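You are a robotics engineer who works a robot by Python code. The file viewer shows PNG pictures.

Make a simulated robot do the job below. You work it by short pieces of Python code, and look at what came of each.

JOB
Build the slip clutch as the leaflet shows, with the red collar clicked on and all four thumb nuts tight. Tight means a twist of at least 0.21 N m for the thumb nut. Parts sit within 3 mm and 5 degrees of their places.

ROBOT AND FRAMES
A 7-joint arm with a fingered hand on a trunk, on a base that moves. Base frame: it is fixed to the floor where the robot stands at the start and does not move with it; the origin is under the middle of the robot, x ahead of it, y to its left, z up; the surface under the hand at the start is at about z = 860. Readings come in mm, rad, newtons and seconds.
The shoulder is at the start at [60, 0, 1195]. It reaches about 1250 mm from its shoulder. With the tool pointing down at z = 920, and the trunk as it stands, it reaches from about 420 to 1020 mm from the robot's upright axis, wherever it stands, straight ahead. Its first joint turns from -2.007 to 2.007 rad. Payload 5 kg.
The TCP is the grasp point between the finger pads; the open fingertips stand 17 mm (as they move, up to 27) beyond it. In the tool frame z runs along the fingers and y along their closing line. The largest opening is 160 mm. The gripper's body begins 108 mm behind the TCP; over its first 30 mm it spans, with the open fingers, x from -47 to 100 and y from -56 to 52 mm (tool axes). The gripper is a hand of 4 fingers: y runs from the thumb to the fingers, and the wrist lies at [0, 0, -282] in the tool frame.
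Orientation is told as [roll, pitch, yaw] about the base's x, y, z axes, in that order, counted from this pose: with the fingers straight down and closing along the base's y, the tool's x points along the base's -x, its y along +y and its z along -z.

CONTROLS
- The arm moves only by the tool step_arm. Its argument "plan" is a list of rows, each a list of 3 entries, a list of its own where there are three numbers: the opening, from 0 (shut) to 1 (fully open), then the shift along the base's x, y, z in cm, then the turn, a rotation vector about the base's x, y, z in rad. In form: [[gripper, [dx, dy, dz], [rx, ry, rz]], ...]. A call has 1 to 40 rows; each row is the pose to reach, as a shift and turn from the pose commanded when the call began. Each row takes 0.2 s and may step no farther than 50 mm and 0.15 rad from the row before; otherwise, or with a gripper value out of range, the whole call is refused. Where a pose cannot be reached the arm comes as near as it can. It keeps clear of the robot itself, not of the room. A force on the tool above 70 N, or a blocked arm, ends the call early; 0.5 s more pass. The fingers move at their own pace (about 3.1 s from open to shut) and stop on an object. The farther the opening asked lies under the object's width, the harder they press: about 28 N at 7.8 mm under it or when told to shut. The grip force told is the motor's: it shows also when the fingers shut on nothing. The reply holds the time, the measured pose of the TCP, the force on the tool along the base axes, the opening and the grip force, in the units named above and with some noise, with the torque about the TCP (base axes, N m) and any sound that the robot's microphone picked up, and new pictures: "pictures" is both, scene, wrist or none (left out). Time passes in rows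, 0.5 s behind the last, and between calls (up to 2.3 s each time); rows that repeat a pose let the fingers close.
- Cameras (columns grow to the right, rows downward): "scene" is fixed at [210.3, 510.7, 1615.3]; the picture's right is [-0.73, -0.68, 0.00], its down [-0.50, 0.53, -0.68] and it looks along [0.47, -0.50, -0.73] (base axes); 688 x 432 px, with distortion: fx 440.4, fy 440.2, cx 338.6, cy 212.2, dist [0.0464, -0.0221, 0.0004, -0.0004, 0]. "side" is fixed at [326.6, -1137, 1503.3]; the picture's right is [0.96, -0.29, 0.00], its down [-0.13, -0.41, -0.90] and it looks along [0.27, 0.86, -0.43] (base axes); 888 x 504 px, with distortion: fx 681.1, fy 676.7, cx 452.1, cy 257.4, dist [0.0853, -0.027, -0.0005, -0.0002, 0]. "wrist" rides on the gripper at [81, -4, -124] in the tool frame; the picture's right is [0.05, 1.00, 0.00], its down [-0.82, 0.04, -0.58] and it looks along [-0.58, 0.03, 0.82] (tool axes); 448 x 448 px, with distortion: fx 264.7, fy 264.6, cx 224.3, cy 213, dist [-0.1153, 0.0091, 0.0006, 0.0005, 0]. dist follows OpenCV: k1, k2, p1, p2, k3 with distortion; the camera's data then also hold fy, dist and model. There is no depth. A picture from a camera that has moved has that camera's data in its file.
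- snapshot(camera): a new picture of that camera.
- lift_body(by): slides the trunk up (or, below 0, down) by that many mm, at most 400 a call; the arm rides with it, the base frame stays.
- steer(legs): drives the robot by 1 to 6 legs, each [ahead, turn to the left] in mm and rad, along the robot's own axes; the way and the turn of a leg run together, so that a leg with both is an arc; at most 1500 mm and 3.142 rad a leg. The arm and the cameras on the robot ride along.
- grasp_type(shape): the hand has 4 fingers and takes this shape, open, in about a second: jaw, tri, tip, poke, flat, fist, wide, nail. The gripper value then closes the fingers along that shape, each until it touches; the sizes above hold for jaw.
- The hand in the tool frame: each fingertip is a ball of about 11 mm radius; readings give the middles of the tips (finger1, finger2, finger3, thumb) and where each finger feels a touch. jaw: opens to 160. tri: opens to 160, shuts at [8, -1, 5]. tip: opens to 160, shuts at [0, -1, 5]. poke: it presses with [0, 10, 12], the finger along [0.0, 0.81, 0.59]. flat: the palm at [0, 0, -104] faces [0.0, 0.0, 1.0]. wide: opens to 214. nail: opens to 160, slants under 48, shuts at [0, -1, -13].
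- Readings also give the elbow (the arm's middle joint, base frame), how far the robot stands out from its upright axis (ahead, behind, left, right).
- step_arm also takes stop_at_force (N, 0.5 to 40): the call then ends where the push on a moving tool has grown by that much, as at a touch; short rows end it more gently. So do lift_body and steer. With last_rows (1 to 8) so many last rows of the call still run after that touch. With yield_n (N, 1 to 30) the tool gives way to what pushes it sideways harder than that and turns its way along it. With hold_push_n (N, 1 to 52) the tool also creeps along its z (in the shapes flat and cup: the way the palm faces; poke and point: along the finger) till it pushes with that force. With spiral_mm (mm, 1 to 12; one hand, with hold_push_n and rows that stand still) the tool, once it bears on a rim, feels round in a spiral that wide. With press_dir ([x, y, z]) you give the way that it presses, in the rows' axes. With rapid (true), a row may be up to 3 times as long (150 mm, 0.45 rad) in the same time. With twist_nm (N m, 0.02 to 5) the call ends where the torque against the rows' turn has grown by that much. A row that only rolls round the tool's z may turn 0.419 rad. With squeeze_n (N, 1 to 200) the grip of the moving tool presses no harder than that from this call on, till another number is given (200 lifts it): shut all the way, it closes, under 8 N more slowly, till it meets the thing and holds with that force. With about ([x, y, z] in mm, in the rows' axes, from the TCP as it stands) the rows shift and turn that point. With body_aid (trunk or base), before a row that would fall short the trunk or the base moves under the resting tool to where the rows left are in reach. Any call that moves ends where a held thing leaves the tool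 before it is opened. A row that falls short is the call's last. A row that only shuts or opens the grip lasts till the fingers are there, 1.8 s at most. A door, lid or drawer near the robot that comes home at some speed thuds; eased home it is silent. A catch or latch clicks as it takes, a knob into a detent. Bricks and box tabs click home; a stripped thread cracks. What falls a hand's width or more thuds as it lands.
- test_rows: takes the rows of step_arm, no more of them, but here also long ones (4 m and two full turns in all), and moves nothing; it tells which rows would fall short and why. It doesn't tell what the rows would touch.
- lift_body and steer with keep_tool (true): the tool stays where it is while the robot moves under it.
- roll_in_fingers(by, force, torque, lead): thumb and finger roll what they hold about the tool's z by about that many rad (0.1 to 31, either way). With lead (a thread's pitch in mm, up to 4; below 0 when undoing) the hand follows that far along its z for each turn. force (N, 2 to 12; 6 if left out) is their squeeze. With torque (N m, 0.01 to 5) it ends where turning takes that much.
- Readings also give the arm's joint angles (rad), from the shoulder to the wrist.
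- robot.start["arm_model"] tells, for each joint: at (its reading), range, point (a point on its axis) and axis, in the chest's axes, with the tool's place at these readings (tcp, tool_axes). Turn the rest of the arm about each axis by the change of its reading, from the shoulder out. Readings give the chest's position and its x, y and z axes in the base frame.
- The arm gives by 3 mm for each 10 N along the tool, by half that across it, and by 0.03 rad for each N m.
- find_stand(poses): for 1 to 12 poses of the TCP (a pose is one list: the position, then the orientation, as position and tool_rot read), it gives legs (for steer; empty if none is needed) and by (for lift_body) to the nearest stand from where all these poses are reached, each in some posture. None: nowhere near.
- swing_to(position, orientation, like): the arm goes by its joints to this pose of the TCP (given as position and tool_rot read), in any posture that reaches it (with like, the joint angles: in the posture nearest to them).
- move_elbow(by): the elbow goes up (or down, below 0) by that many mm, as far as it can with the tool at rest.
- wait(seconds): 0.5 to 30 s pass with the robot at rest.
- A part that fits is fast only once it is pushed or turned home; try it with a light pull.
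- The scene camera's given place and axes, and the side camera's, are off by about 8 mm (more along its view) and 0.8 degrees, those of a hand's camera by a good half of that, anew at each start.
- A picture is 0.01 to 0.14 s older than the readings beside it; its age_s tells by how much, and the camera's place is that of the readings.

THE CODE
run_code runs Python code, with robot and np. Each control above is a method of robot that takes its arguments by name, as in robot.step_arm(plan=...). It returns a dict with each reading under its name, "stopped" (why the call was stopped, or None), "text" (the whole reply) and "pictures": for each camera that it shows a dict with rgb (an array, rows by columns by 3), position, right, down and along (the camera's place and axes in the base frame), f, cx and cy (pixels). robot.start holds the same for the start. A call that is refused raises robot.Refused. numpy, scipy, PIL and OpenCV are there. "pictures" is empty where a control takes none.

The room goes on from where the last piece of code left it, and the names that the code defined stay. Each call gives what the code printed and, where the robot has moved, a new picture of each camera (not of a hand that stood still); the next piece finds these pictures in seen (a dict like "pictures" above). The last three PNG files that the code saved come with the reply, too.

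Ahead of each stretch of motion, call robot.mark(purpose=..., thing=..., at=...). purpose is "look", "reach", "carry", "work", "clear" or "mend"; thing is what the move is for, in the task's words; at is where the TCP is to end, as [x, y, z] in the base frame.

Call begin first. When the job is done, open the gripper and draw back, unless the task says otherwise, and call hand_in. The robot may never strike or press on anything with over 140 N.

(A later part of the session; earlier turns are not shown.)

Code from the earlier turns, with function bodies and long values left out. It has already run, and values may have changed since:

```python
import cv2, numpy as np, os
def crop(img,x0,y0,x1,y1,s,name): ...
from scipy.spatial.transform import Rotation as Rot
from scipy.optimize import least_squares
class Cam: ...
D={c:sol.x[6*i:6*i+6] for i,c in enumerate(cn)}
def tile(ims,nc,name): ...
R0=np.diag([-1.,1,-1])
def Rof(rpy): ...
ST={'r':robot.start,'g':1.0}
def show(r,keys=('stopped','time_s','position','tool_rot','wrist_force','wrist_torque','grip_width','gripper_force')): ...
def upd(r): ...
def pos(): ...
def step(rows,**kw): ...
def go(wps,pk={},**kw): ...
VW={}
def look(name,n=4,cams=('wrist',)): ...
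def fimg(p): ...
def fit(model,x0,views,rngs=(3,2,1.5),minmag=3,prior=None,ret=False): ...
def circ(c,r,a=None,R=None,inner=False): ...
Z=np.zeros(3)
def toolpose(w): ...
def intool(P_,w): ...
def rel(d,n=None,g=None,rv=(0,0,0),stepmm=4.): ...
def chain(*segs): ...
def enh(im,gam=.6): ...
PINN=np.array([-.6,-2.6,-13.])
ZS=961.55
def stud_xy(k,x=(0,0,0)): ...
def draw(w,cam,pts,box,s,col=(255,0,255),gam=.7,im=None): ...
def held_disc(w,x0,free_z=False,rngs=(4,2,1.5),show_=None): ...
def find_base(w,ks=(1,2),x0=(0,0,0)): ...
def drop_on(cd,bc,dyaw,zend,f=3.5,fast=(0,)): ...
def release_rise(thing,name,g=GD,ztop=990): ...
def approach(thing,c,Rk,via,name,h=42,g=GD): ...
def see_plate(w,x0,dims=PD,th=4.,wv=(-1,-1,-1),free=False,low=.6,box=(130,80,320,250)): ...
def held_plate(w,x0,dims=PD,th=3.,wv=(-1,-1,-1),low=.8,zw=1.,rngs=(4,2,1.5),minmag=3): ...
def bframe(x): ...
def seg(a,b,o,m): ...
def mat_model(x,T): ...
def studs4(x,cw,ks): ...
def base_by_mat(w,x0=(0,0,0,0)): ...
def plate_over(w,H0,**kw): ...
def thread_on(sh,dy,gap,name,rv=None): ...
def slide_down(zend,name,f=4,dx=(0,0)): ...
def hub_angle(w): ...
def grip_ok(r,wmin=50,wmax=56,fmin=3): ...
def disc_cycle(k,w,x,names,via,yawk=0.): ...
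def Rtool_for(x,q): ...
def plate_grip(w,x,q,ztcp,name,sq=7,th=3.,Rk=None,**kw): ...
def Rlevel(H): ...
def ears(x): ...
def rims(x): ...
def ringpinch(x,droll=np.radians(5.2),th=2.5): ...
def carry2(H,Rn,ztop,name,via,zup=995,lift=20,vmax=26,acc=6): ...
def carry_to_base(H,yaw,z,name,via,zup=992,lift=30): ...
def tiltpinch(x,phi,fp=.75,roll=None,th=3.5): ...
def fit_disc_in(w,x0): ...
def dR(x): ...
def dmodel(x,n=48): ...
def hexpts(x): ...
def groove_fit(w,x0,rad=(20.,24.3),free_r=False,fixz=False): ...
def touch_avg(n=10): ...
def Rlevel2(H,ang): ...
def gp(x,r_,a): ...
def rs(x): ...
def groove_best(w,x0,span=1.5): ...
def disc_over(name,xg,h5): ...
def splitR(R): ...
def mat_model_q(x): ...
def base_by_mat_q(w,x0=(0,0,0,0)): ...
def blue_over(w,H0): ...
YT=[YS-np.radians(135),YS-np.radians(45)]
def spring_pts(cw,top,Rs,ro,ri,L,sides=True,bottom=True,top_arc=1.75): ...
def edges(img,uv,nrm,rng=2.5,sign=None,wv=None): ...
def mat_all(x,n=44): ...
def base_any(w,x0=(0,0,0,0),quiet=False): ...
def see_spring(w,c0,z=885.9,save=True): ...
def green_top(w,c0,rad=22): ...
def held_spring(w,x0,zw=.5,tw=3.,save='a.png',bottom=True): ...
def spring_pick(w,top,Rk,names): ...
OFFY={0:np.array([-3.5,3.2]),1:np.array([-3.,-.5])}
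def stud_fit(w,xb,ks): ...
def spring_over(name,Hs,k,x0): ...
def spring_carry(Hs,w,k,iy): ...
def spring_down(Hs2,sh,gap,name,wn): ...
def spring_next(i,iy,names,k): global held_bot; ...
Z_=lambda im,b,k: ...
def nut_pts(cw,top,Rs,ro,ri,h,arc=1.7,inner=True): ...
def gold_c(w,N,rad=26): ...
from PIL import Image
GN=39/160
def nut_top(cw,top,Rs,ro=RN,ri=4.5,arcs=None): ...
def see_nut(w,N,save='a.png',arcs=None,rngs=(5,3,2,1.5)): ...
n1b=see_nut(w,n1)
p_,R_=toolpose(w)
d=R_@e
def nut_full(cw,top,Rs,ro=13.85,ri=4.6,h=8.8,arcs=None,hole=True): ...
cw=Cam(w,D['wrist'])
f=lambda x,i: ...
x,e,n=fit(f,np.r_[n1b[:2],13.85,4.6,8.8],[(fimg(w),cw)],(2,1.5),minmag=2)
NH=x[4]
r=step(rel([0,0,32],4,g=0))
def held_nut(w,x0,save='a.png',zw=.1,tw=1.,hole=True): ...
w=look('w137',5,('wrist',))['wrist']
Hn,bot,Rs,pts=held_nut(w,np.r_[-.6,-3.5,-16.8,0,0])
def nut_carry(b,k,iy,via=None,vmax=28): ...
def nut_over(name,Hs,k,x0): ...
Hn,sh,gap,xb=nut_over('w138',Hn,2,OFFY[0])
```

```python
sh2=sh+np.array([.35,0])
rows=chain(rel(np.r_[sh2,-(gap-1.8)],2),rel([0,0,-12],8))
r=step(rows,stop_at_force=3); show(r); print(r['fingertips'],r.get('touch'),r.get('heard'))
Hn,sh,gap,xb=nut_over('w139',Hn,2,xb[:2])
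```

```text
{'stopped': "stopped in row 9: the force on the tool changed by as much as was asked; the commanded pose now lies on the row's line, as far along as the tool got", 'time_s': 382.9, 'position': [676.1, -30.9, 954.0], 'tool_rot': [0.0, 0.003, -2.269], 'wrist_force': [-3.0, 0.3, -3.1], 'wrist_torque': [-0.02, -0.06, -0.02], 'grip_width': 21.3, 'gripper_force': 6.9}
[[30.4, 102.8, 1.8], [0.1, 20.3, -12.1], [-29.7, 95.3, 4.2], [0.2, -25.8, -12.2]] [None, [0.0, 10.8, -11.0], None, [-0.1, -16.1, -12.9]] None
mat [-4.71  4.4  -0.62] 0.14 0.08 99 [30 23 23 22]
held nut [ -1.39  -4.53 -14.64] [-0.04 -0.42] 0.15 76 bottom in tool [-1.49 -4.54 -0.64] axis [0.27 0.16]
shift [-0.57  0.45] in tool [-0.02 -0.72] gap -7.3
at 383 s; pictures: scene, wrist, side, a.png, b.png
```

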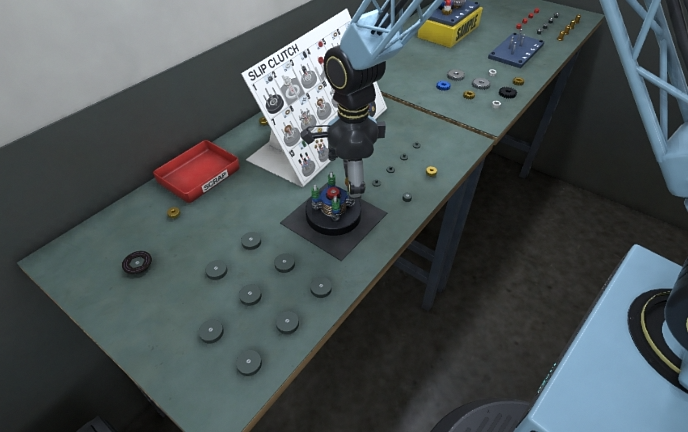

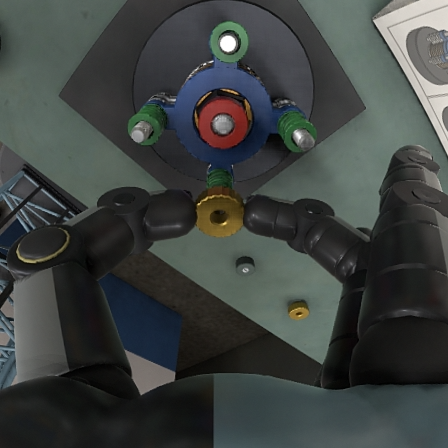

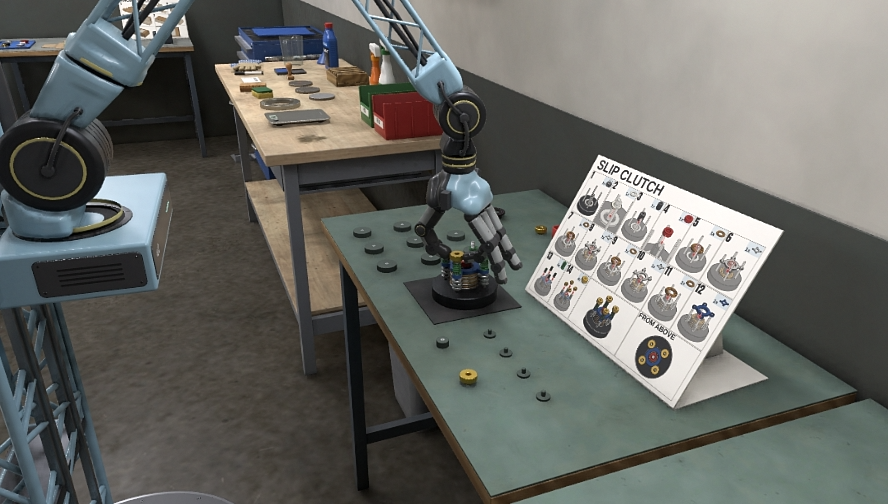

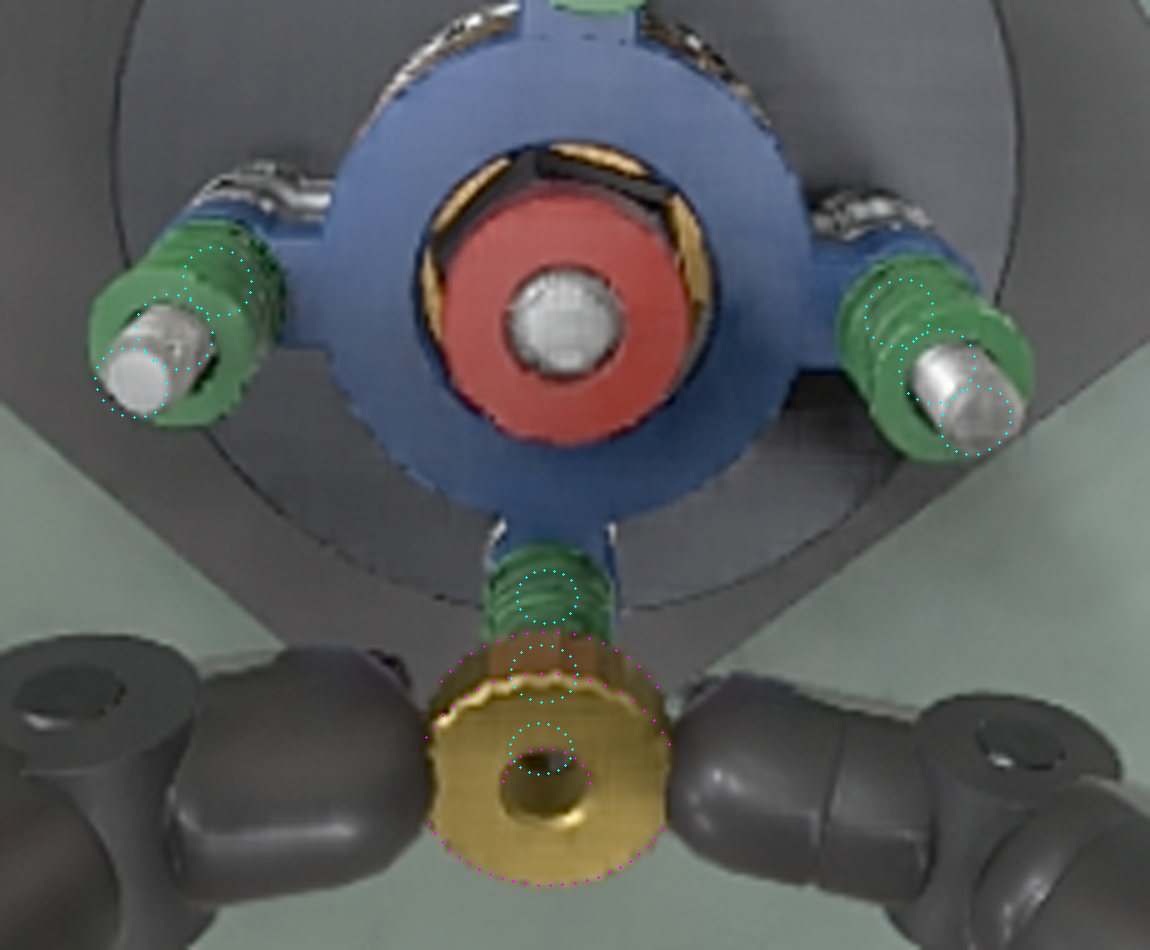

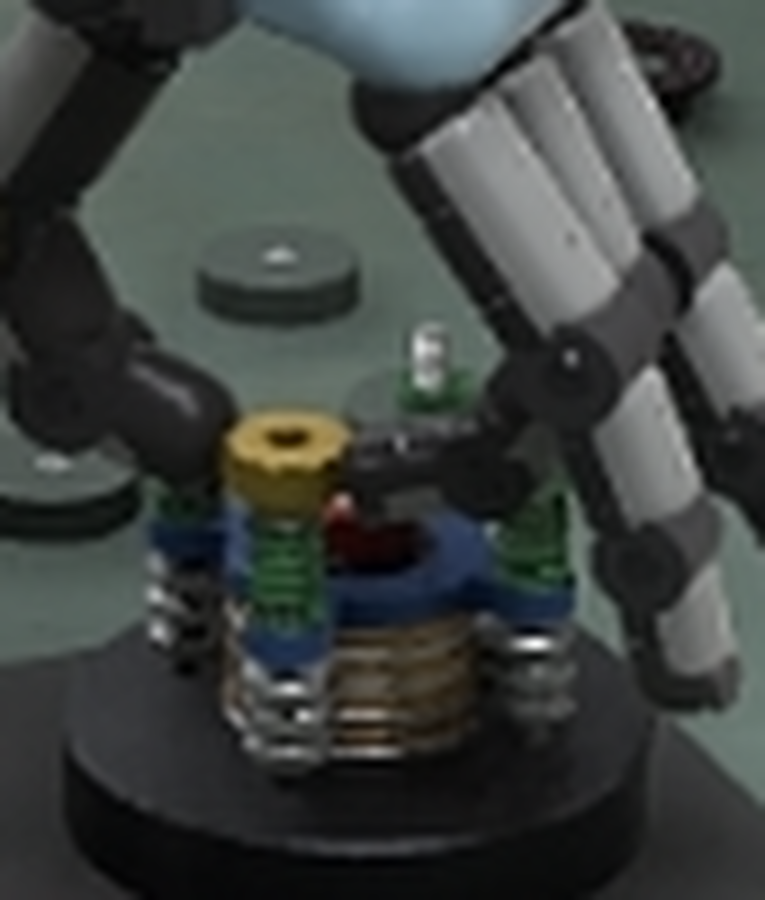

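```python
robot.mark(purpose='work',thing='thumb nut',at=[675.5,-30.6,947])
r=step(rel([-.7,.3,-1.5],1)+[[0,[-.07,.03,-.15],Z]]*2); show(r); print(r['fingertips'],r.get('touch'),r.get('heard'))
r=upd(robot.roll_in_fingers(by=6.3,force=6,torque=0.12,lead=1.25)); print(r['text'])
Hn,sh,gap,xb=nut_over('w140',np.r_[-1.2,-3.5,-15.5,0,0],2,xb[:2])
```

```text
{'stopped': None, 'time_s': 383.5, 'position': [676.0, -30.9, 953.5], 'tool_rot': [0.0, 0.003, -2.269], 'wrist_force': [-0.7, 0.4, -0.5], 'wrist_torque': [-0.02, -0.01, 0.0], 'grip_width': 21.6, 'gripper_force': 7.1}
[[30.4, 102.8, 1.8], [0.1, 20.3, -12.1], [-29.7, 95.3, 4.2], [-0.2, -26.1, -14.0]] [None, [0.2, 11.5, -11.1], None, [-0.8, -15.4, -13.5]] None
time_s: 411.8
position: [673.8, -29.5, 954.0]
tool_rot: [-0.001, -0.01, -2.297]
wrist_force: [0.4, -1.0, 0.1]
mean force: [0.47, 0.13, -0.08]
wrist_torque: [0.01, 0.0, 0.01]
grip_width: 29.7
gripper_force: 0.0
shape: nail
fingertips: [[29.7, 123.9, -14.0], [0.4, 25.5, -10.9], [-29.6, 124.9, -13.7], [0.3, -27.8, -14.2]]
joint angles: [-0.063, 0.595, -0.136, 1.93, 0.119, 0.632, 0.579]
elbow: [375.9, 15.8, 1583.5]
trunk travel left (down, up): [-550.0, 440.0]
robot x, y, heading: [-0.3, -1.0, 0.004]
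stands out: [805.0, 310.0, 350.0, 350.0]
chest position: [-0.7, -0.3, 1194.0]
chest axes: [[1.0, 0.0, -0.0001], [0.0, 1.0, -0.0001], [0.0001, 0.0001, 1.0]]
fingers rolled: 6.301
strokes: 4
mat [-4.46  2.92 -0.05] 0.13 0.08 95 [27 23 22 22]
held nut [ -1.58  -1.75 -13.74] [0.6  0.07] 0.16 76 bottom in tool [-1.57 -1.61  0.26] axis [-0.01  0.7 ]
shift [-0.5   0.43] in tool [-0.01 -0.66] gap -8.5
at 412 s; pictures: scene, wrist, side, a.png, b.png
```

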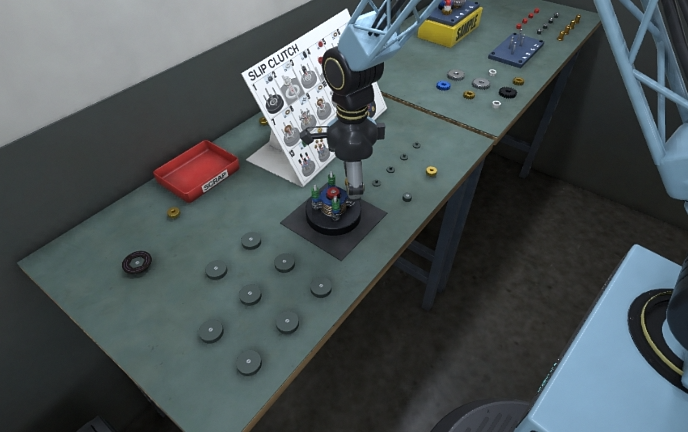

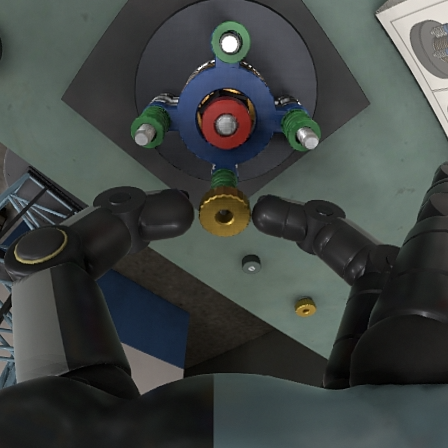

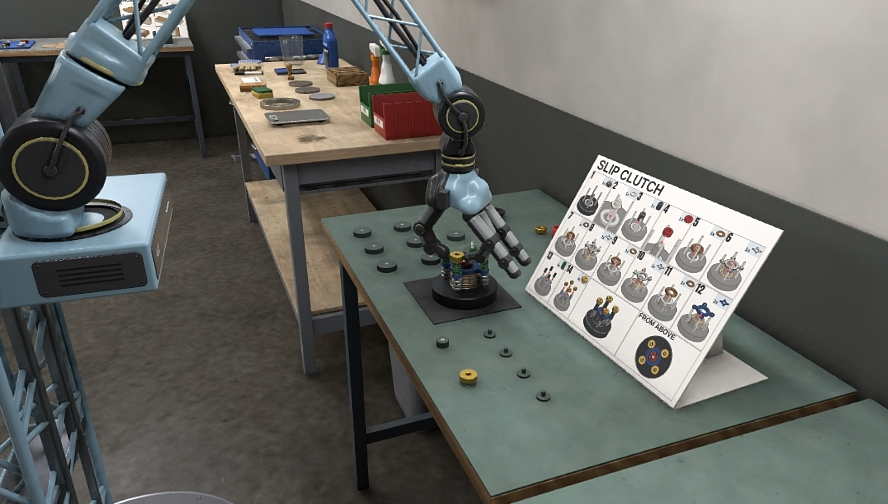

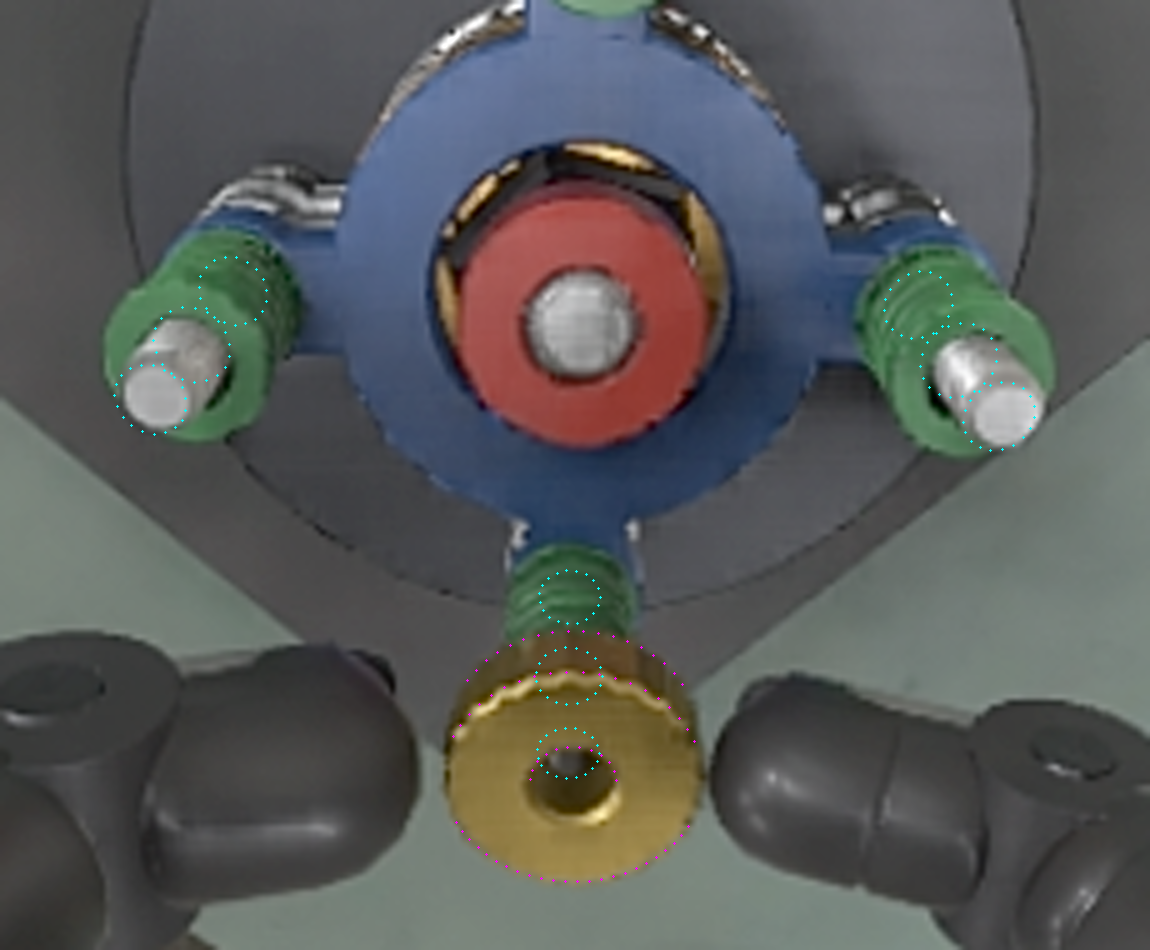

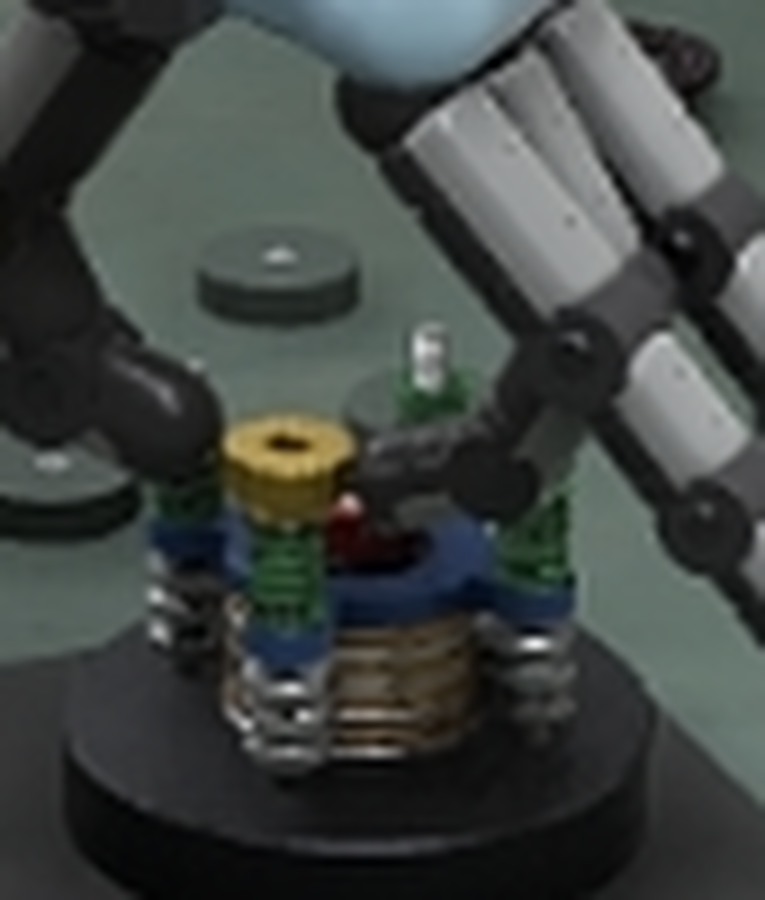

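```python
ST['g']=29.7/160
w=VW['w140']['wrist']; p_,R_=toolpose(w); d=R_@np.array([-.7,0,3.8]); print(d)
r=step(rel(d,2)); show(r)
r=upd(robot.roll_in_fingers(by=31,force=8,torque=0.1,lead=1.25)); print(r['text'])
Hn,sh,gap,xb=nut_over('w141',np.r_[-1.0,-2.5,-16.5,0,0],2,xb[:2])
```

```text
[-0.5  -0.55 -3.79]
{'stopped': None, 'time_s': 412.6, 'position': [674.1, -30.4, 949.1], 'tool_rot': [-0.001, -0.01, -2.297], 'wrist_force': [0.1, 0.7, 0.2], 'wrist_torque': [-0.01, -0.01, -0.03], 'grip_width': 29.7, 'gripper_force': 0.0}
time_s: 475.2
position: [671.5, -30.6, 958.4]
tool_rot: [0.0, -0.005, 0.961]
wrist_force: [0.7, -0.7, 0.7]
mean force: [-0.05, 0.08, 0.16]
wrist_torque: [0.01, 0.01, 0.0]
grip_width: 52.9
gripper_force: 0.1
shape: nail
fingertips: [[29.6, 124.1, -14.9], [-0.2, 37.0, -8.0], [-29.8, 122.7, -13.3], [-0.8, -38.8, -10.1]]
joint angles: [-0.616, 0.785, -0.89, 1.943, 0.841, 0.836, 3.007]
elbow: [378.5, 189.3, 1530.1]
trunk travel left (down, up): [-550.0, 440.0]
robot x, y, heading: [-0.3, -1.0, 0.004]
stands out: [760.0, 310.0, 350.0, 350.0]
chest position: [-0.7, -0.2, 1193.4]
chest axes: [[1.0, 0.0, -0.0001], [0.0, 1.0, -0.0001], [0.0001, 0.0001, 1.0]]
fingers rolled: 15.533
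strokes: 6
mat [ 1.06  3.7  -0.23] 0.11 0.07 117 [43 14 44 15]
held nut [  0.03  -3.74 -16.71] [ -9.2  -13.74] 0.21 30 bottom in tool [-3.28 -5.95 -3.29] axis [-15.23  -6.18]
shift [-2.19  0.01] in tool [1.24 1.81] gap -0.1
at 475 s; pictures: scene, wrist, side, a.png, b.png
```

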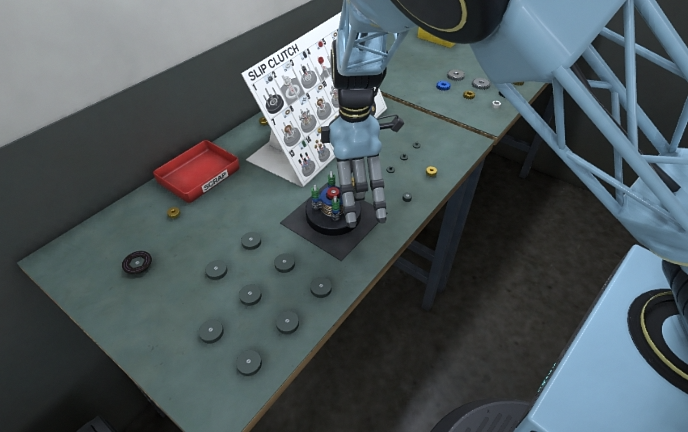

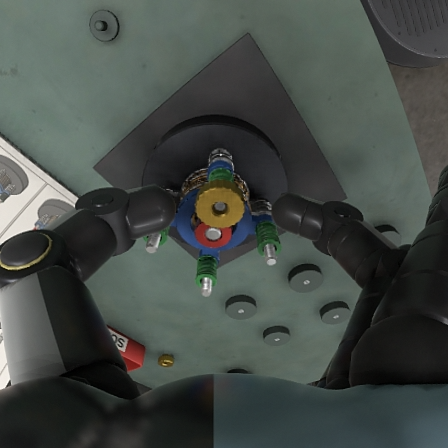

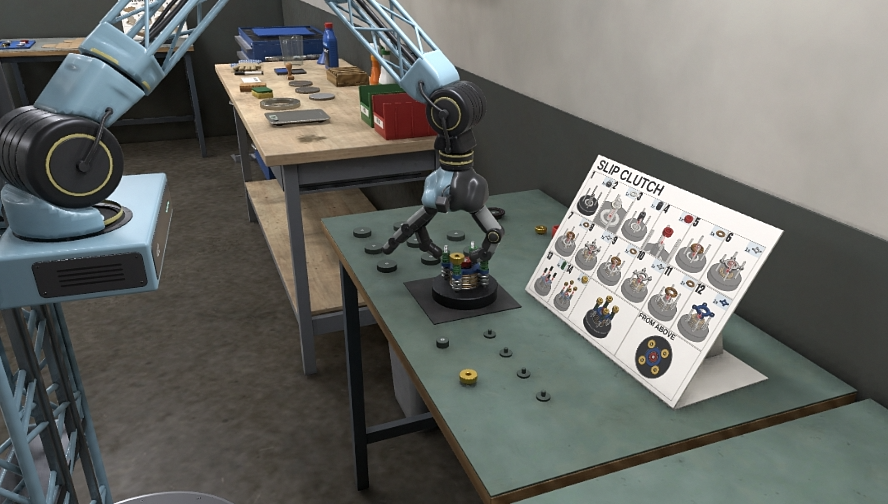

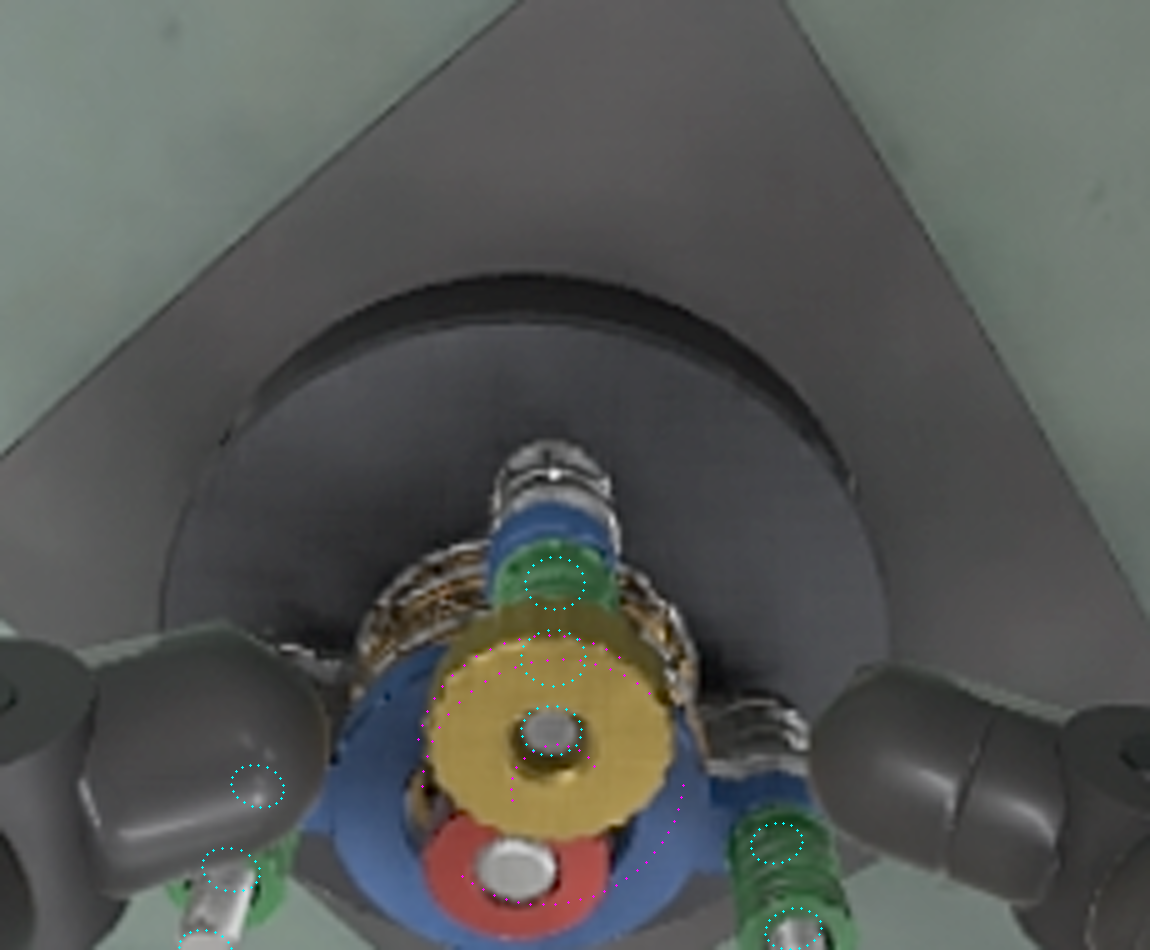

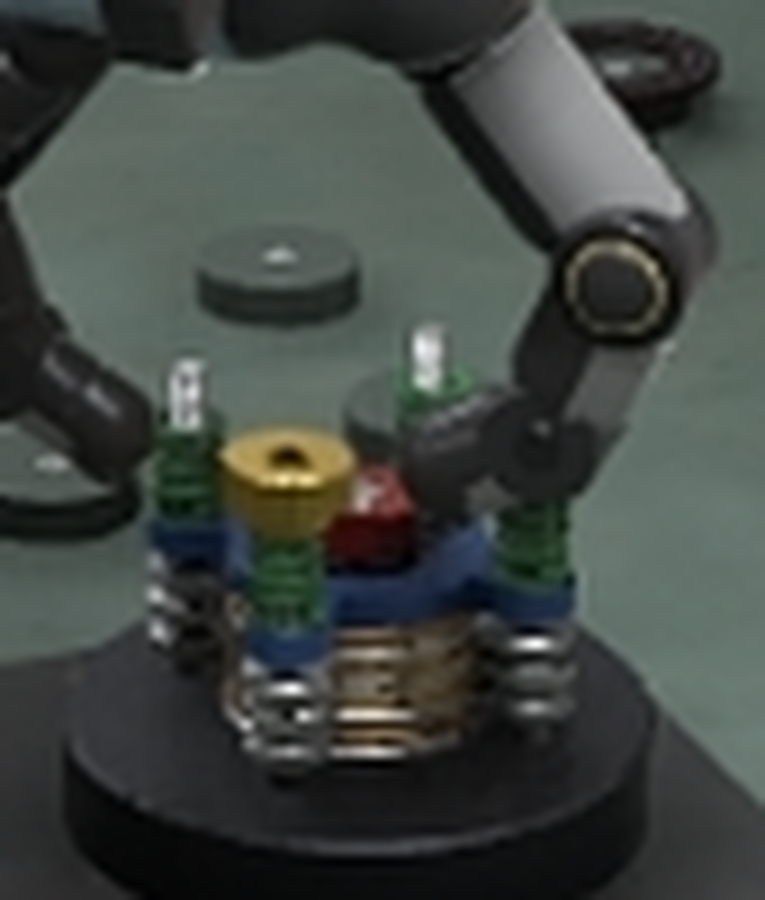

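```python
r=ST['r']; print({k:v for k,v in r.items() if k not in('text','pictures')})
w=VW['w141']['wrist']; cw=Cam(w,D['wrist'])
def nut_on(w,k,xb,z0,save='a.png',arcs=1.15):
    cw=Cam(w,D['wrist']); s=stud_xy(k,xb)
    f=lambda x,i:nut_full(cw,x[:3],np.eye(3),h=NH,arcs=arcs,hole=False)
    x,e,n=fit(f,np.r_[s,z0+xb[3]],[(fimg(w),cw)],(4,3,2,1.5),minmag=2,prior=lambda x:(x[:2]-s)*3)
    print('nut top',round(x[2]-xb[3],2),'off',x[:2]-s,round(e,2),n,'in tool',intool(x,w))
    uv=cw.proj(x[None])[0].astype(int); bx=np.array([uv[0]-55,uv[1]-60,uv[0]+55,uv[1]+40])
    if save: Image.fromarray(draw(w,cw,f(x,0)[0],bx,9)).save(save)
    return x
for nm,z0 in (('w139',968),('w140',967),('w141',963)):
    ww=VW[nm]['wrist']; xb_=base_any(ww,np.r_[OFFY[0],0,0] if nm!='w141' else xb,quiet=True); nut_on(ww,2,xb_,z0)
ims=[cv2.resize(VW[n]['side']['rgb'][235:300,435:500],None,fx=8,fy=8,interpolation=cv2.INTER_CUBIC) for n in('w133','w139','w140','w141')]
tile(ims,2,'b.png')
```

```text
{'stopped': None, 'time_s': 475.2, 'position': [671.5, -30.6, 958.4], 'tool_rot': [0.0, -0.005, 0.961], 'wrist_force': [0.7, -0.7, 0.7], 'mean force': [-0.05, 0.08, 0.16], 'wrist_torque': [0.01, 0.01, 0.0], 'grip_width': 52.9, 'gripper_force': 0.1, 'shape': 'nail', 'fingertips': [[29.6, 124.1, -14.9], [-0.2, 37.0, -8.0], [-29.8, 122.7, -13.3], [-0.8, -38.8, -10.1]], 'joint angles': [-0.616, 0.785, -0.89, 1.943, 0.841, 0.836, 3.007], 'elbow': [378.5, 189.3, 1530.1], 'trunk travel left (down, up)': [-550.0, 440.0], 'robot x, y, heading': [-0.3, -1.0, 0.004], 'stands out': [760.0, 310.0, 350.0, 350.0], 'chest position': [-0.7, -0.2, 1193.4], 'chest axes': [[1.0, 0.0, -0.0001], [0.0, 1.0, -0.0001], [0.0001, 0.0001, 1.0]], 'fingers rolled': 15.533, 'strokes': 6}
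nut top 968.43 off [ 0.69 -0.35] 0.15 63 in tool [ -1.3   -4.52 -14.79]
nut top 967.45 off [ 0.7  -0.06] 0.17 63 in tool [ -1.3   -1.74 -14.16]
nut top 963.78 off [0.22 0.02] 0.34 59 in tool [-2.19 -4.31 -5.62]
at 475 s; pictures: a.png, b.png
```

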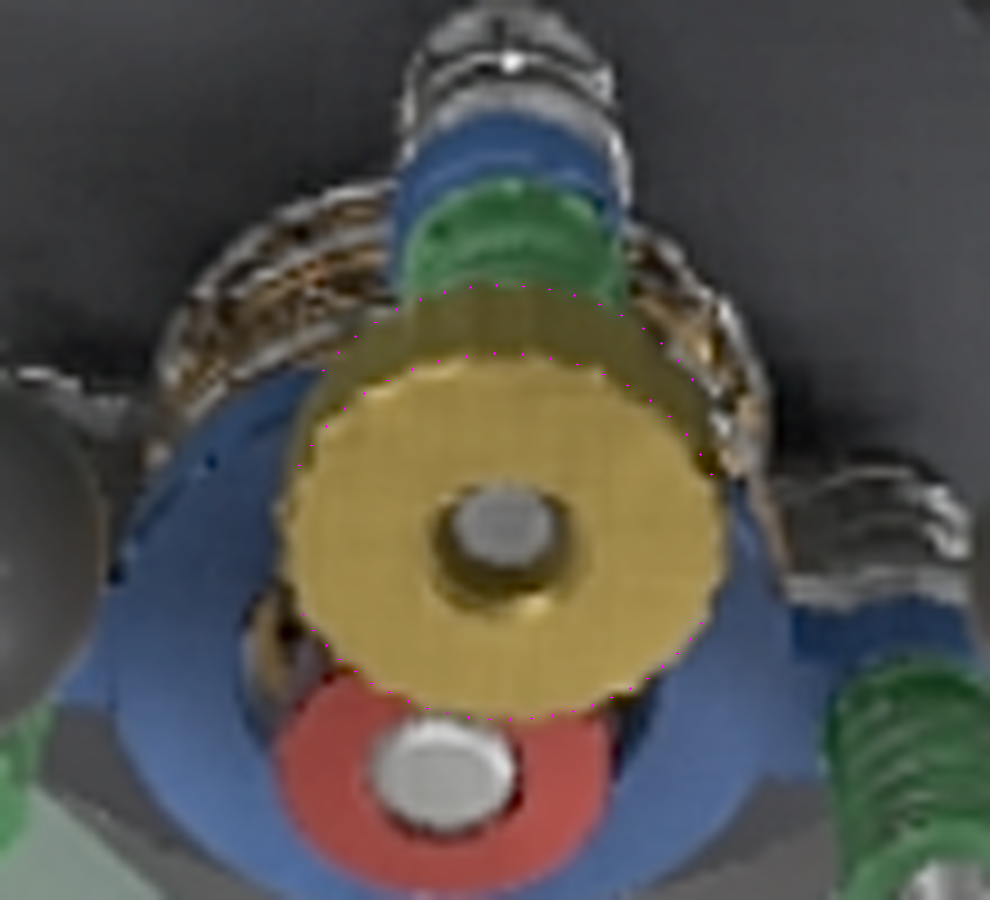

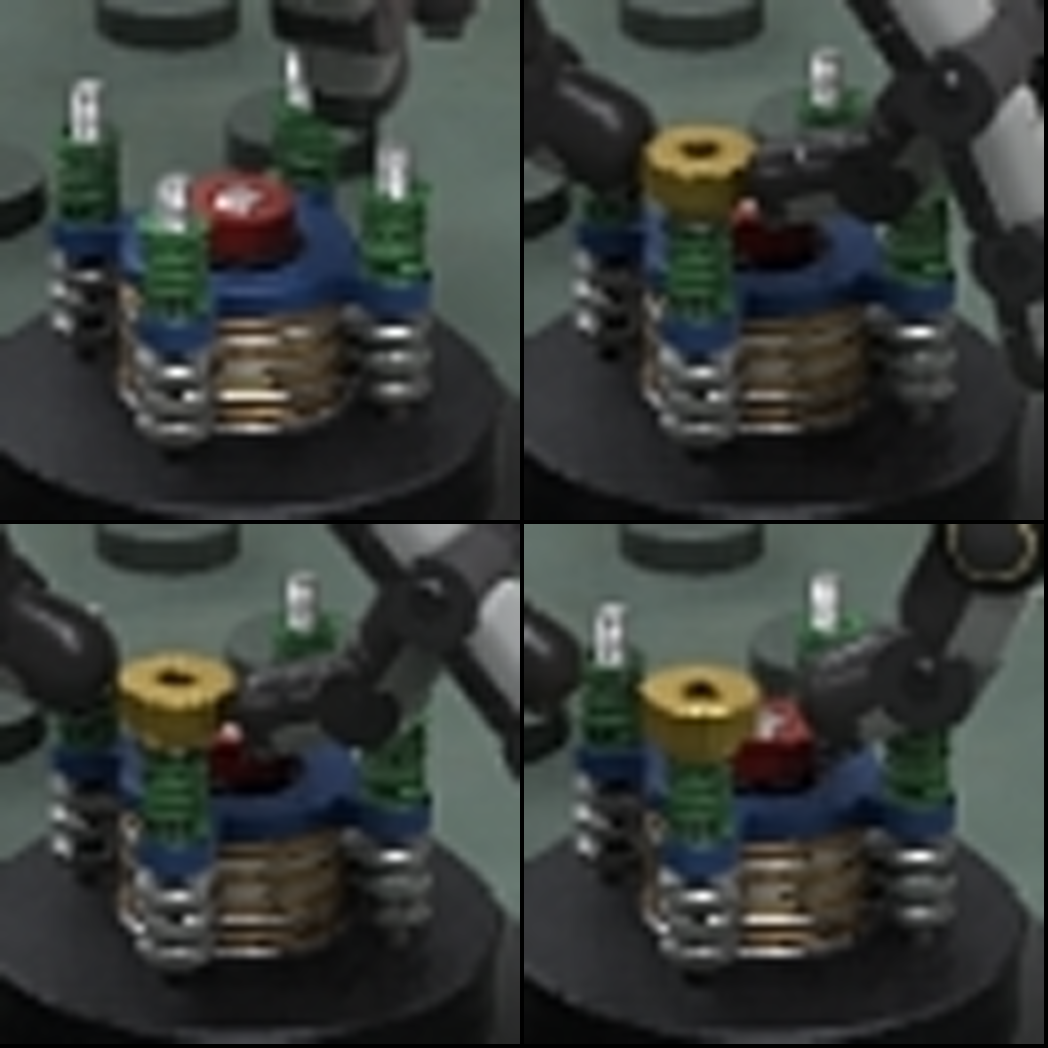

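```python
v=VW['w139']; 
a=cv2.resize(enh(v['wrist']['rgb'],.55)[150:290,0:448],None,fx=3.5,fy=3.5,interpolation=cv2.INTER_CUBIC); Image.fromarray(a).save('a.png')
b=cv2.resize(enh(v['side']['rgb'],.55)[195:285,405:530],None,fx=12,fy=12,interpolation=cv2.INTER_CUBIC); Image.fromarray(b).save('b.png')
print([ (k,list(VW[k].keys()),np.round(np.degrees(VW[k]['wrist']['rpy'][2])),np.round(VW[k]['wrist']['tcp'])) for k in list(VW)[-32:] if 'wrist' in VW[k]])
```

```text
[('w111', ['wrist'], np.float64(-130.0), array([ 697., -157.,  883.])), ('w112', ['wrist', 'side'], np.float64(-130.0), array([724.,  32., 986.])), ('w113', ['wrist', 'side'], np.float64(-130.0), array([726.,  29., 947.])), ('w114', ['wrist', 'side'], np.float64(-130.0), array([727.,  30., 980.])), ('w115', ['wrist'], np.float64(-130.0), array([ 702., -220.,  920.])), ('w116', ['wrist'], np.float64(-130.0), array([ 703., -221.,  884.])), ('w117', ['wrist'], np.float64(-130.0), array([ 703., -221.,  884.])), ('w118', ['wrist', 'side'], np.float64(-130.0), array([676., -32., 986.])), ('w119', ['wrist', 'side'], np.float64(-130.0), array([674., -30., 947.])), ('w120', ['wrist', 'side'], np.float64(-130.0), array([674., -30., 979.])), ('w121', ['wrist'], np.float64(-40.0), array([ 710., -286.,  918.])), ('w122', ['wrist'], np.float64(-40.0), array([ 707., -285.,  883.])), ('w123', ['wrist'], np.float64(-40.0), array([ 710., -284.,  885.])), ('w124', ['wrist', 'side'], np.float64(-40.0), array([672.,  27., 989.])), ('w125', ['wrist', 'side'], np.float64(-40.0), array([668.,  24., 957.])), ('w126', ['wrist', 'side'], np.float64(-40.0), array([668.,  25., 980.])), ('w127', ['wrist'], np.float64(-40.0), array([ 714., -348.,  919.])), ('w128', ['wrist'], np.float64(-40.0), array([ 716., -351.,  886.])), ('w129', ['wrist'],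 np.float64(-40.0), array([ 716., -348.,  886.])), ('w130', ['wrist', 'side'], np.float64(-40.0), array([732., -25., 988.])), ('w131', ['wrist', 'side'], np.float64(-40.0), array([731., -25., 950.])), ('r0', ['scene', 'side', 'wrist'], np.float64(-40.0), array([731., -25., 950.])), ('w133', ['wrist', 'side'], np.float64(-40.0), array([731., -25., 999.])), ('w134', ['wrist'], np.float64(-153.0), array([ 634., -166.,  896.])), ('w135', ['wrist'], np.float64(-153.0), array([ 636., -164.,  863.])), ('w136', ['wrist'], np.float64(-153.0), array([ 638., -166.,  859.])), ('w137', ['wrist'], np.float64(-153.0), array([ 635., -163.,  890.])), ('w138', ['wrist', 'side'], np.float64(-130.0), array([676., -34., 964.])), ('w139', ['wrist', 'side'], np.float64(-130.0), array([676., -31., 954.])), ('w140', ['wrist', 'side'], np.float64(-132.0), array([674., -30., 954.])), ('w141', ['wrist', 'side'], np.float64(55.0), array([672., -31., 958.]))]
at 475 s; pictures: a.png, b.png
```

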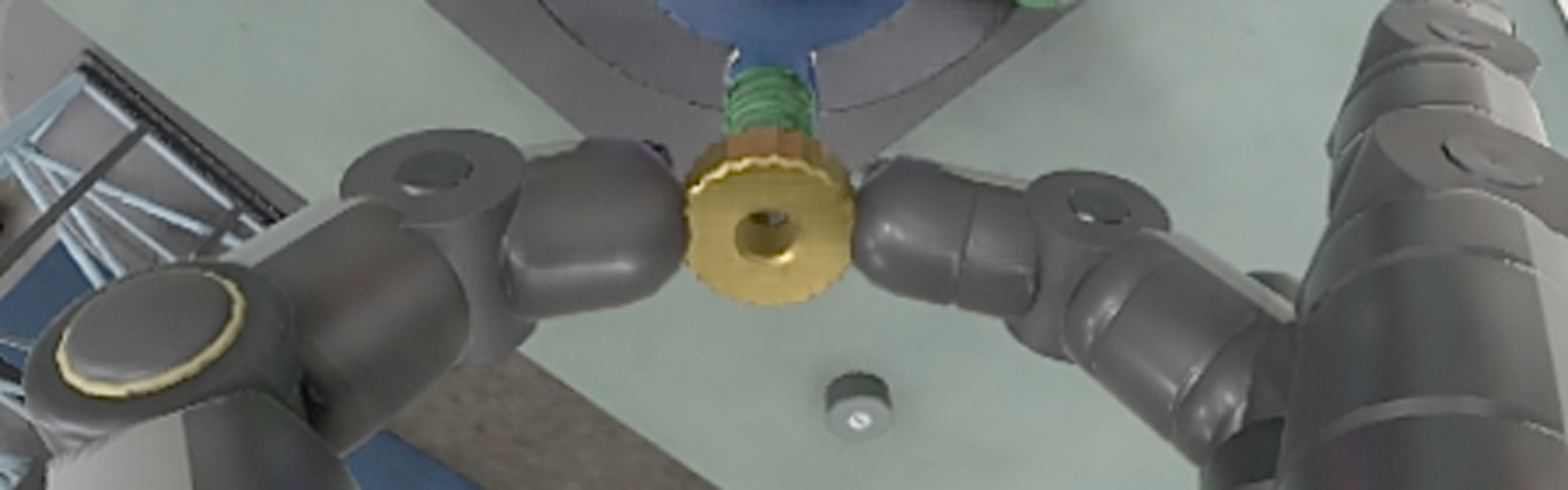

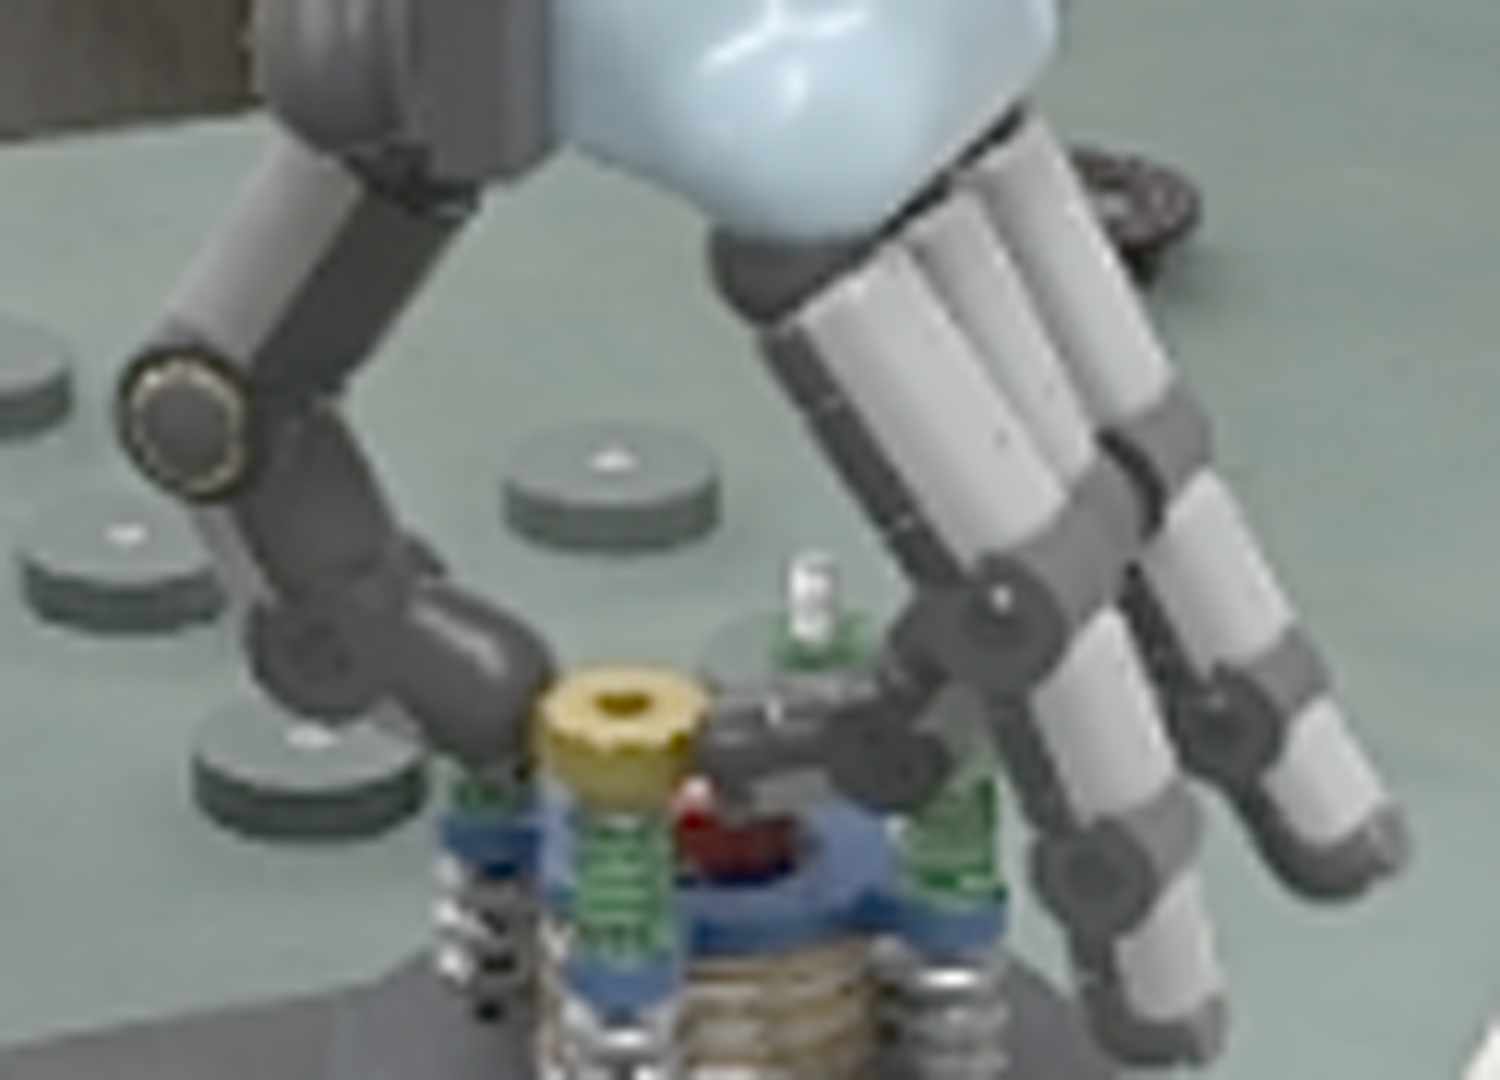

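```python
v=VW['w139']; w=v['wrist']; cw=Cam(w,D['wrist']); cs=Cam(v['side'],D['side']); p_,R_=toolpose(w)
sp=lambda x,y:np.array([405+(x+.5)/12-.5,195+(y+.5)/12-.5]); wp=lambda x,y:np.array([(x+.5)/3.5-.5,150+(y+.5)/3.5-.5])
off=sp(622,703)-cs.proj((p_+R_@np.array([-1.3,-4.5,-14.8]))[None])[0]; print('side offset',off)
def tri(uw,us):
    f=lambda x:np.r_[cw.proj((p_+R_@np.array([x[0]-1,x[1],x[2]]))[None])[0]-uw,3*(cs.proj((p_+R_@np.array([-x[0]-1,x[1],x[2]]))[None])[0]+off-us)]
    s=least_squares(f,[12,0,-20]); return s.x,s.fun
print('thumb DIP',tri(wp(433,176),sp(312,655)))
print('finger DIP',tri(wp(1098,210),sp(890,765)))
print('thumb PIP',tri(wp(150,335),sp(188,420)))
# knuckle radii from the wrist picture
for nm,c,e in (('thumb',(433,176),((341,185),(527,170))),('finger',(1098,210),((1027,200),(1170,220)))):
    x,_=tri(wp(*c),sp(312,655) if nm=='thumb' else sp(890,765)); P0=p_+R_@np.array([x[0]-1,x[1],x[2]])
    a=cw.proj(np.array([P0+R_[:,1]*10,P0-R_[:,1]*10])); print(nm,10*np.linalg.norm(wp(*e[0])-wp(*e[1]))/np.linalg.norm(a[0]-a[1]))
```

```text
side offset [ 2.45 -0.18]
thumb DIP (array([ 10.24, -52.76, -18.35]), array([-0.3 , -0.08,  0.39,  0.07]))
finger DIP (array([  8.33,  43.69, -16.92]), array([-0.3 , -0.43,  0.46, -0.42]))
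thumb PIP (array([ 13.11, -72.74, -56.56]), array([ 0.38, -0.13, -0.51, -0.48]))
thumb 13.648560458900798
finger 11.030593559801074
at 475 s; pictures: none, as the robot has not moved
```

```python
v=VW['w120']; print(v['wrist']['tips'],v['wrist']['tcp'])
a=cv2.resize(enh(v['wrist']['rgb'],.55)[150:290,0:448],None,fx=3.5,fy=3.5,interpolation=cv2.INTER_CUBIC); Image.fromarray(a).save('a.png')
b=cv2.resize(enh(v['side']['rgb'],.55)[195:285,405:530],None,fx=12,fy=12,interpolation=cv2.INTER_CUBIC); Image.fromarray(b).save('b.png')
```

```text
[[30.5, 124.3, -14.5], [0.0, 26.0, 7.4], [-30.1, 124.3, -14.8], [0.3, -28.2, 4.1]] [674.  -30.3 978.7]
at 475 s; pictures: a.png, b.png
```

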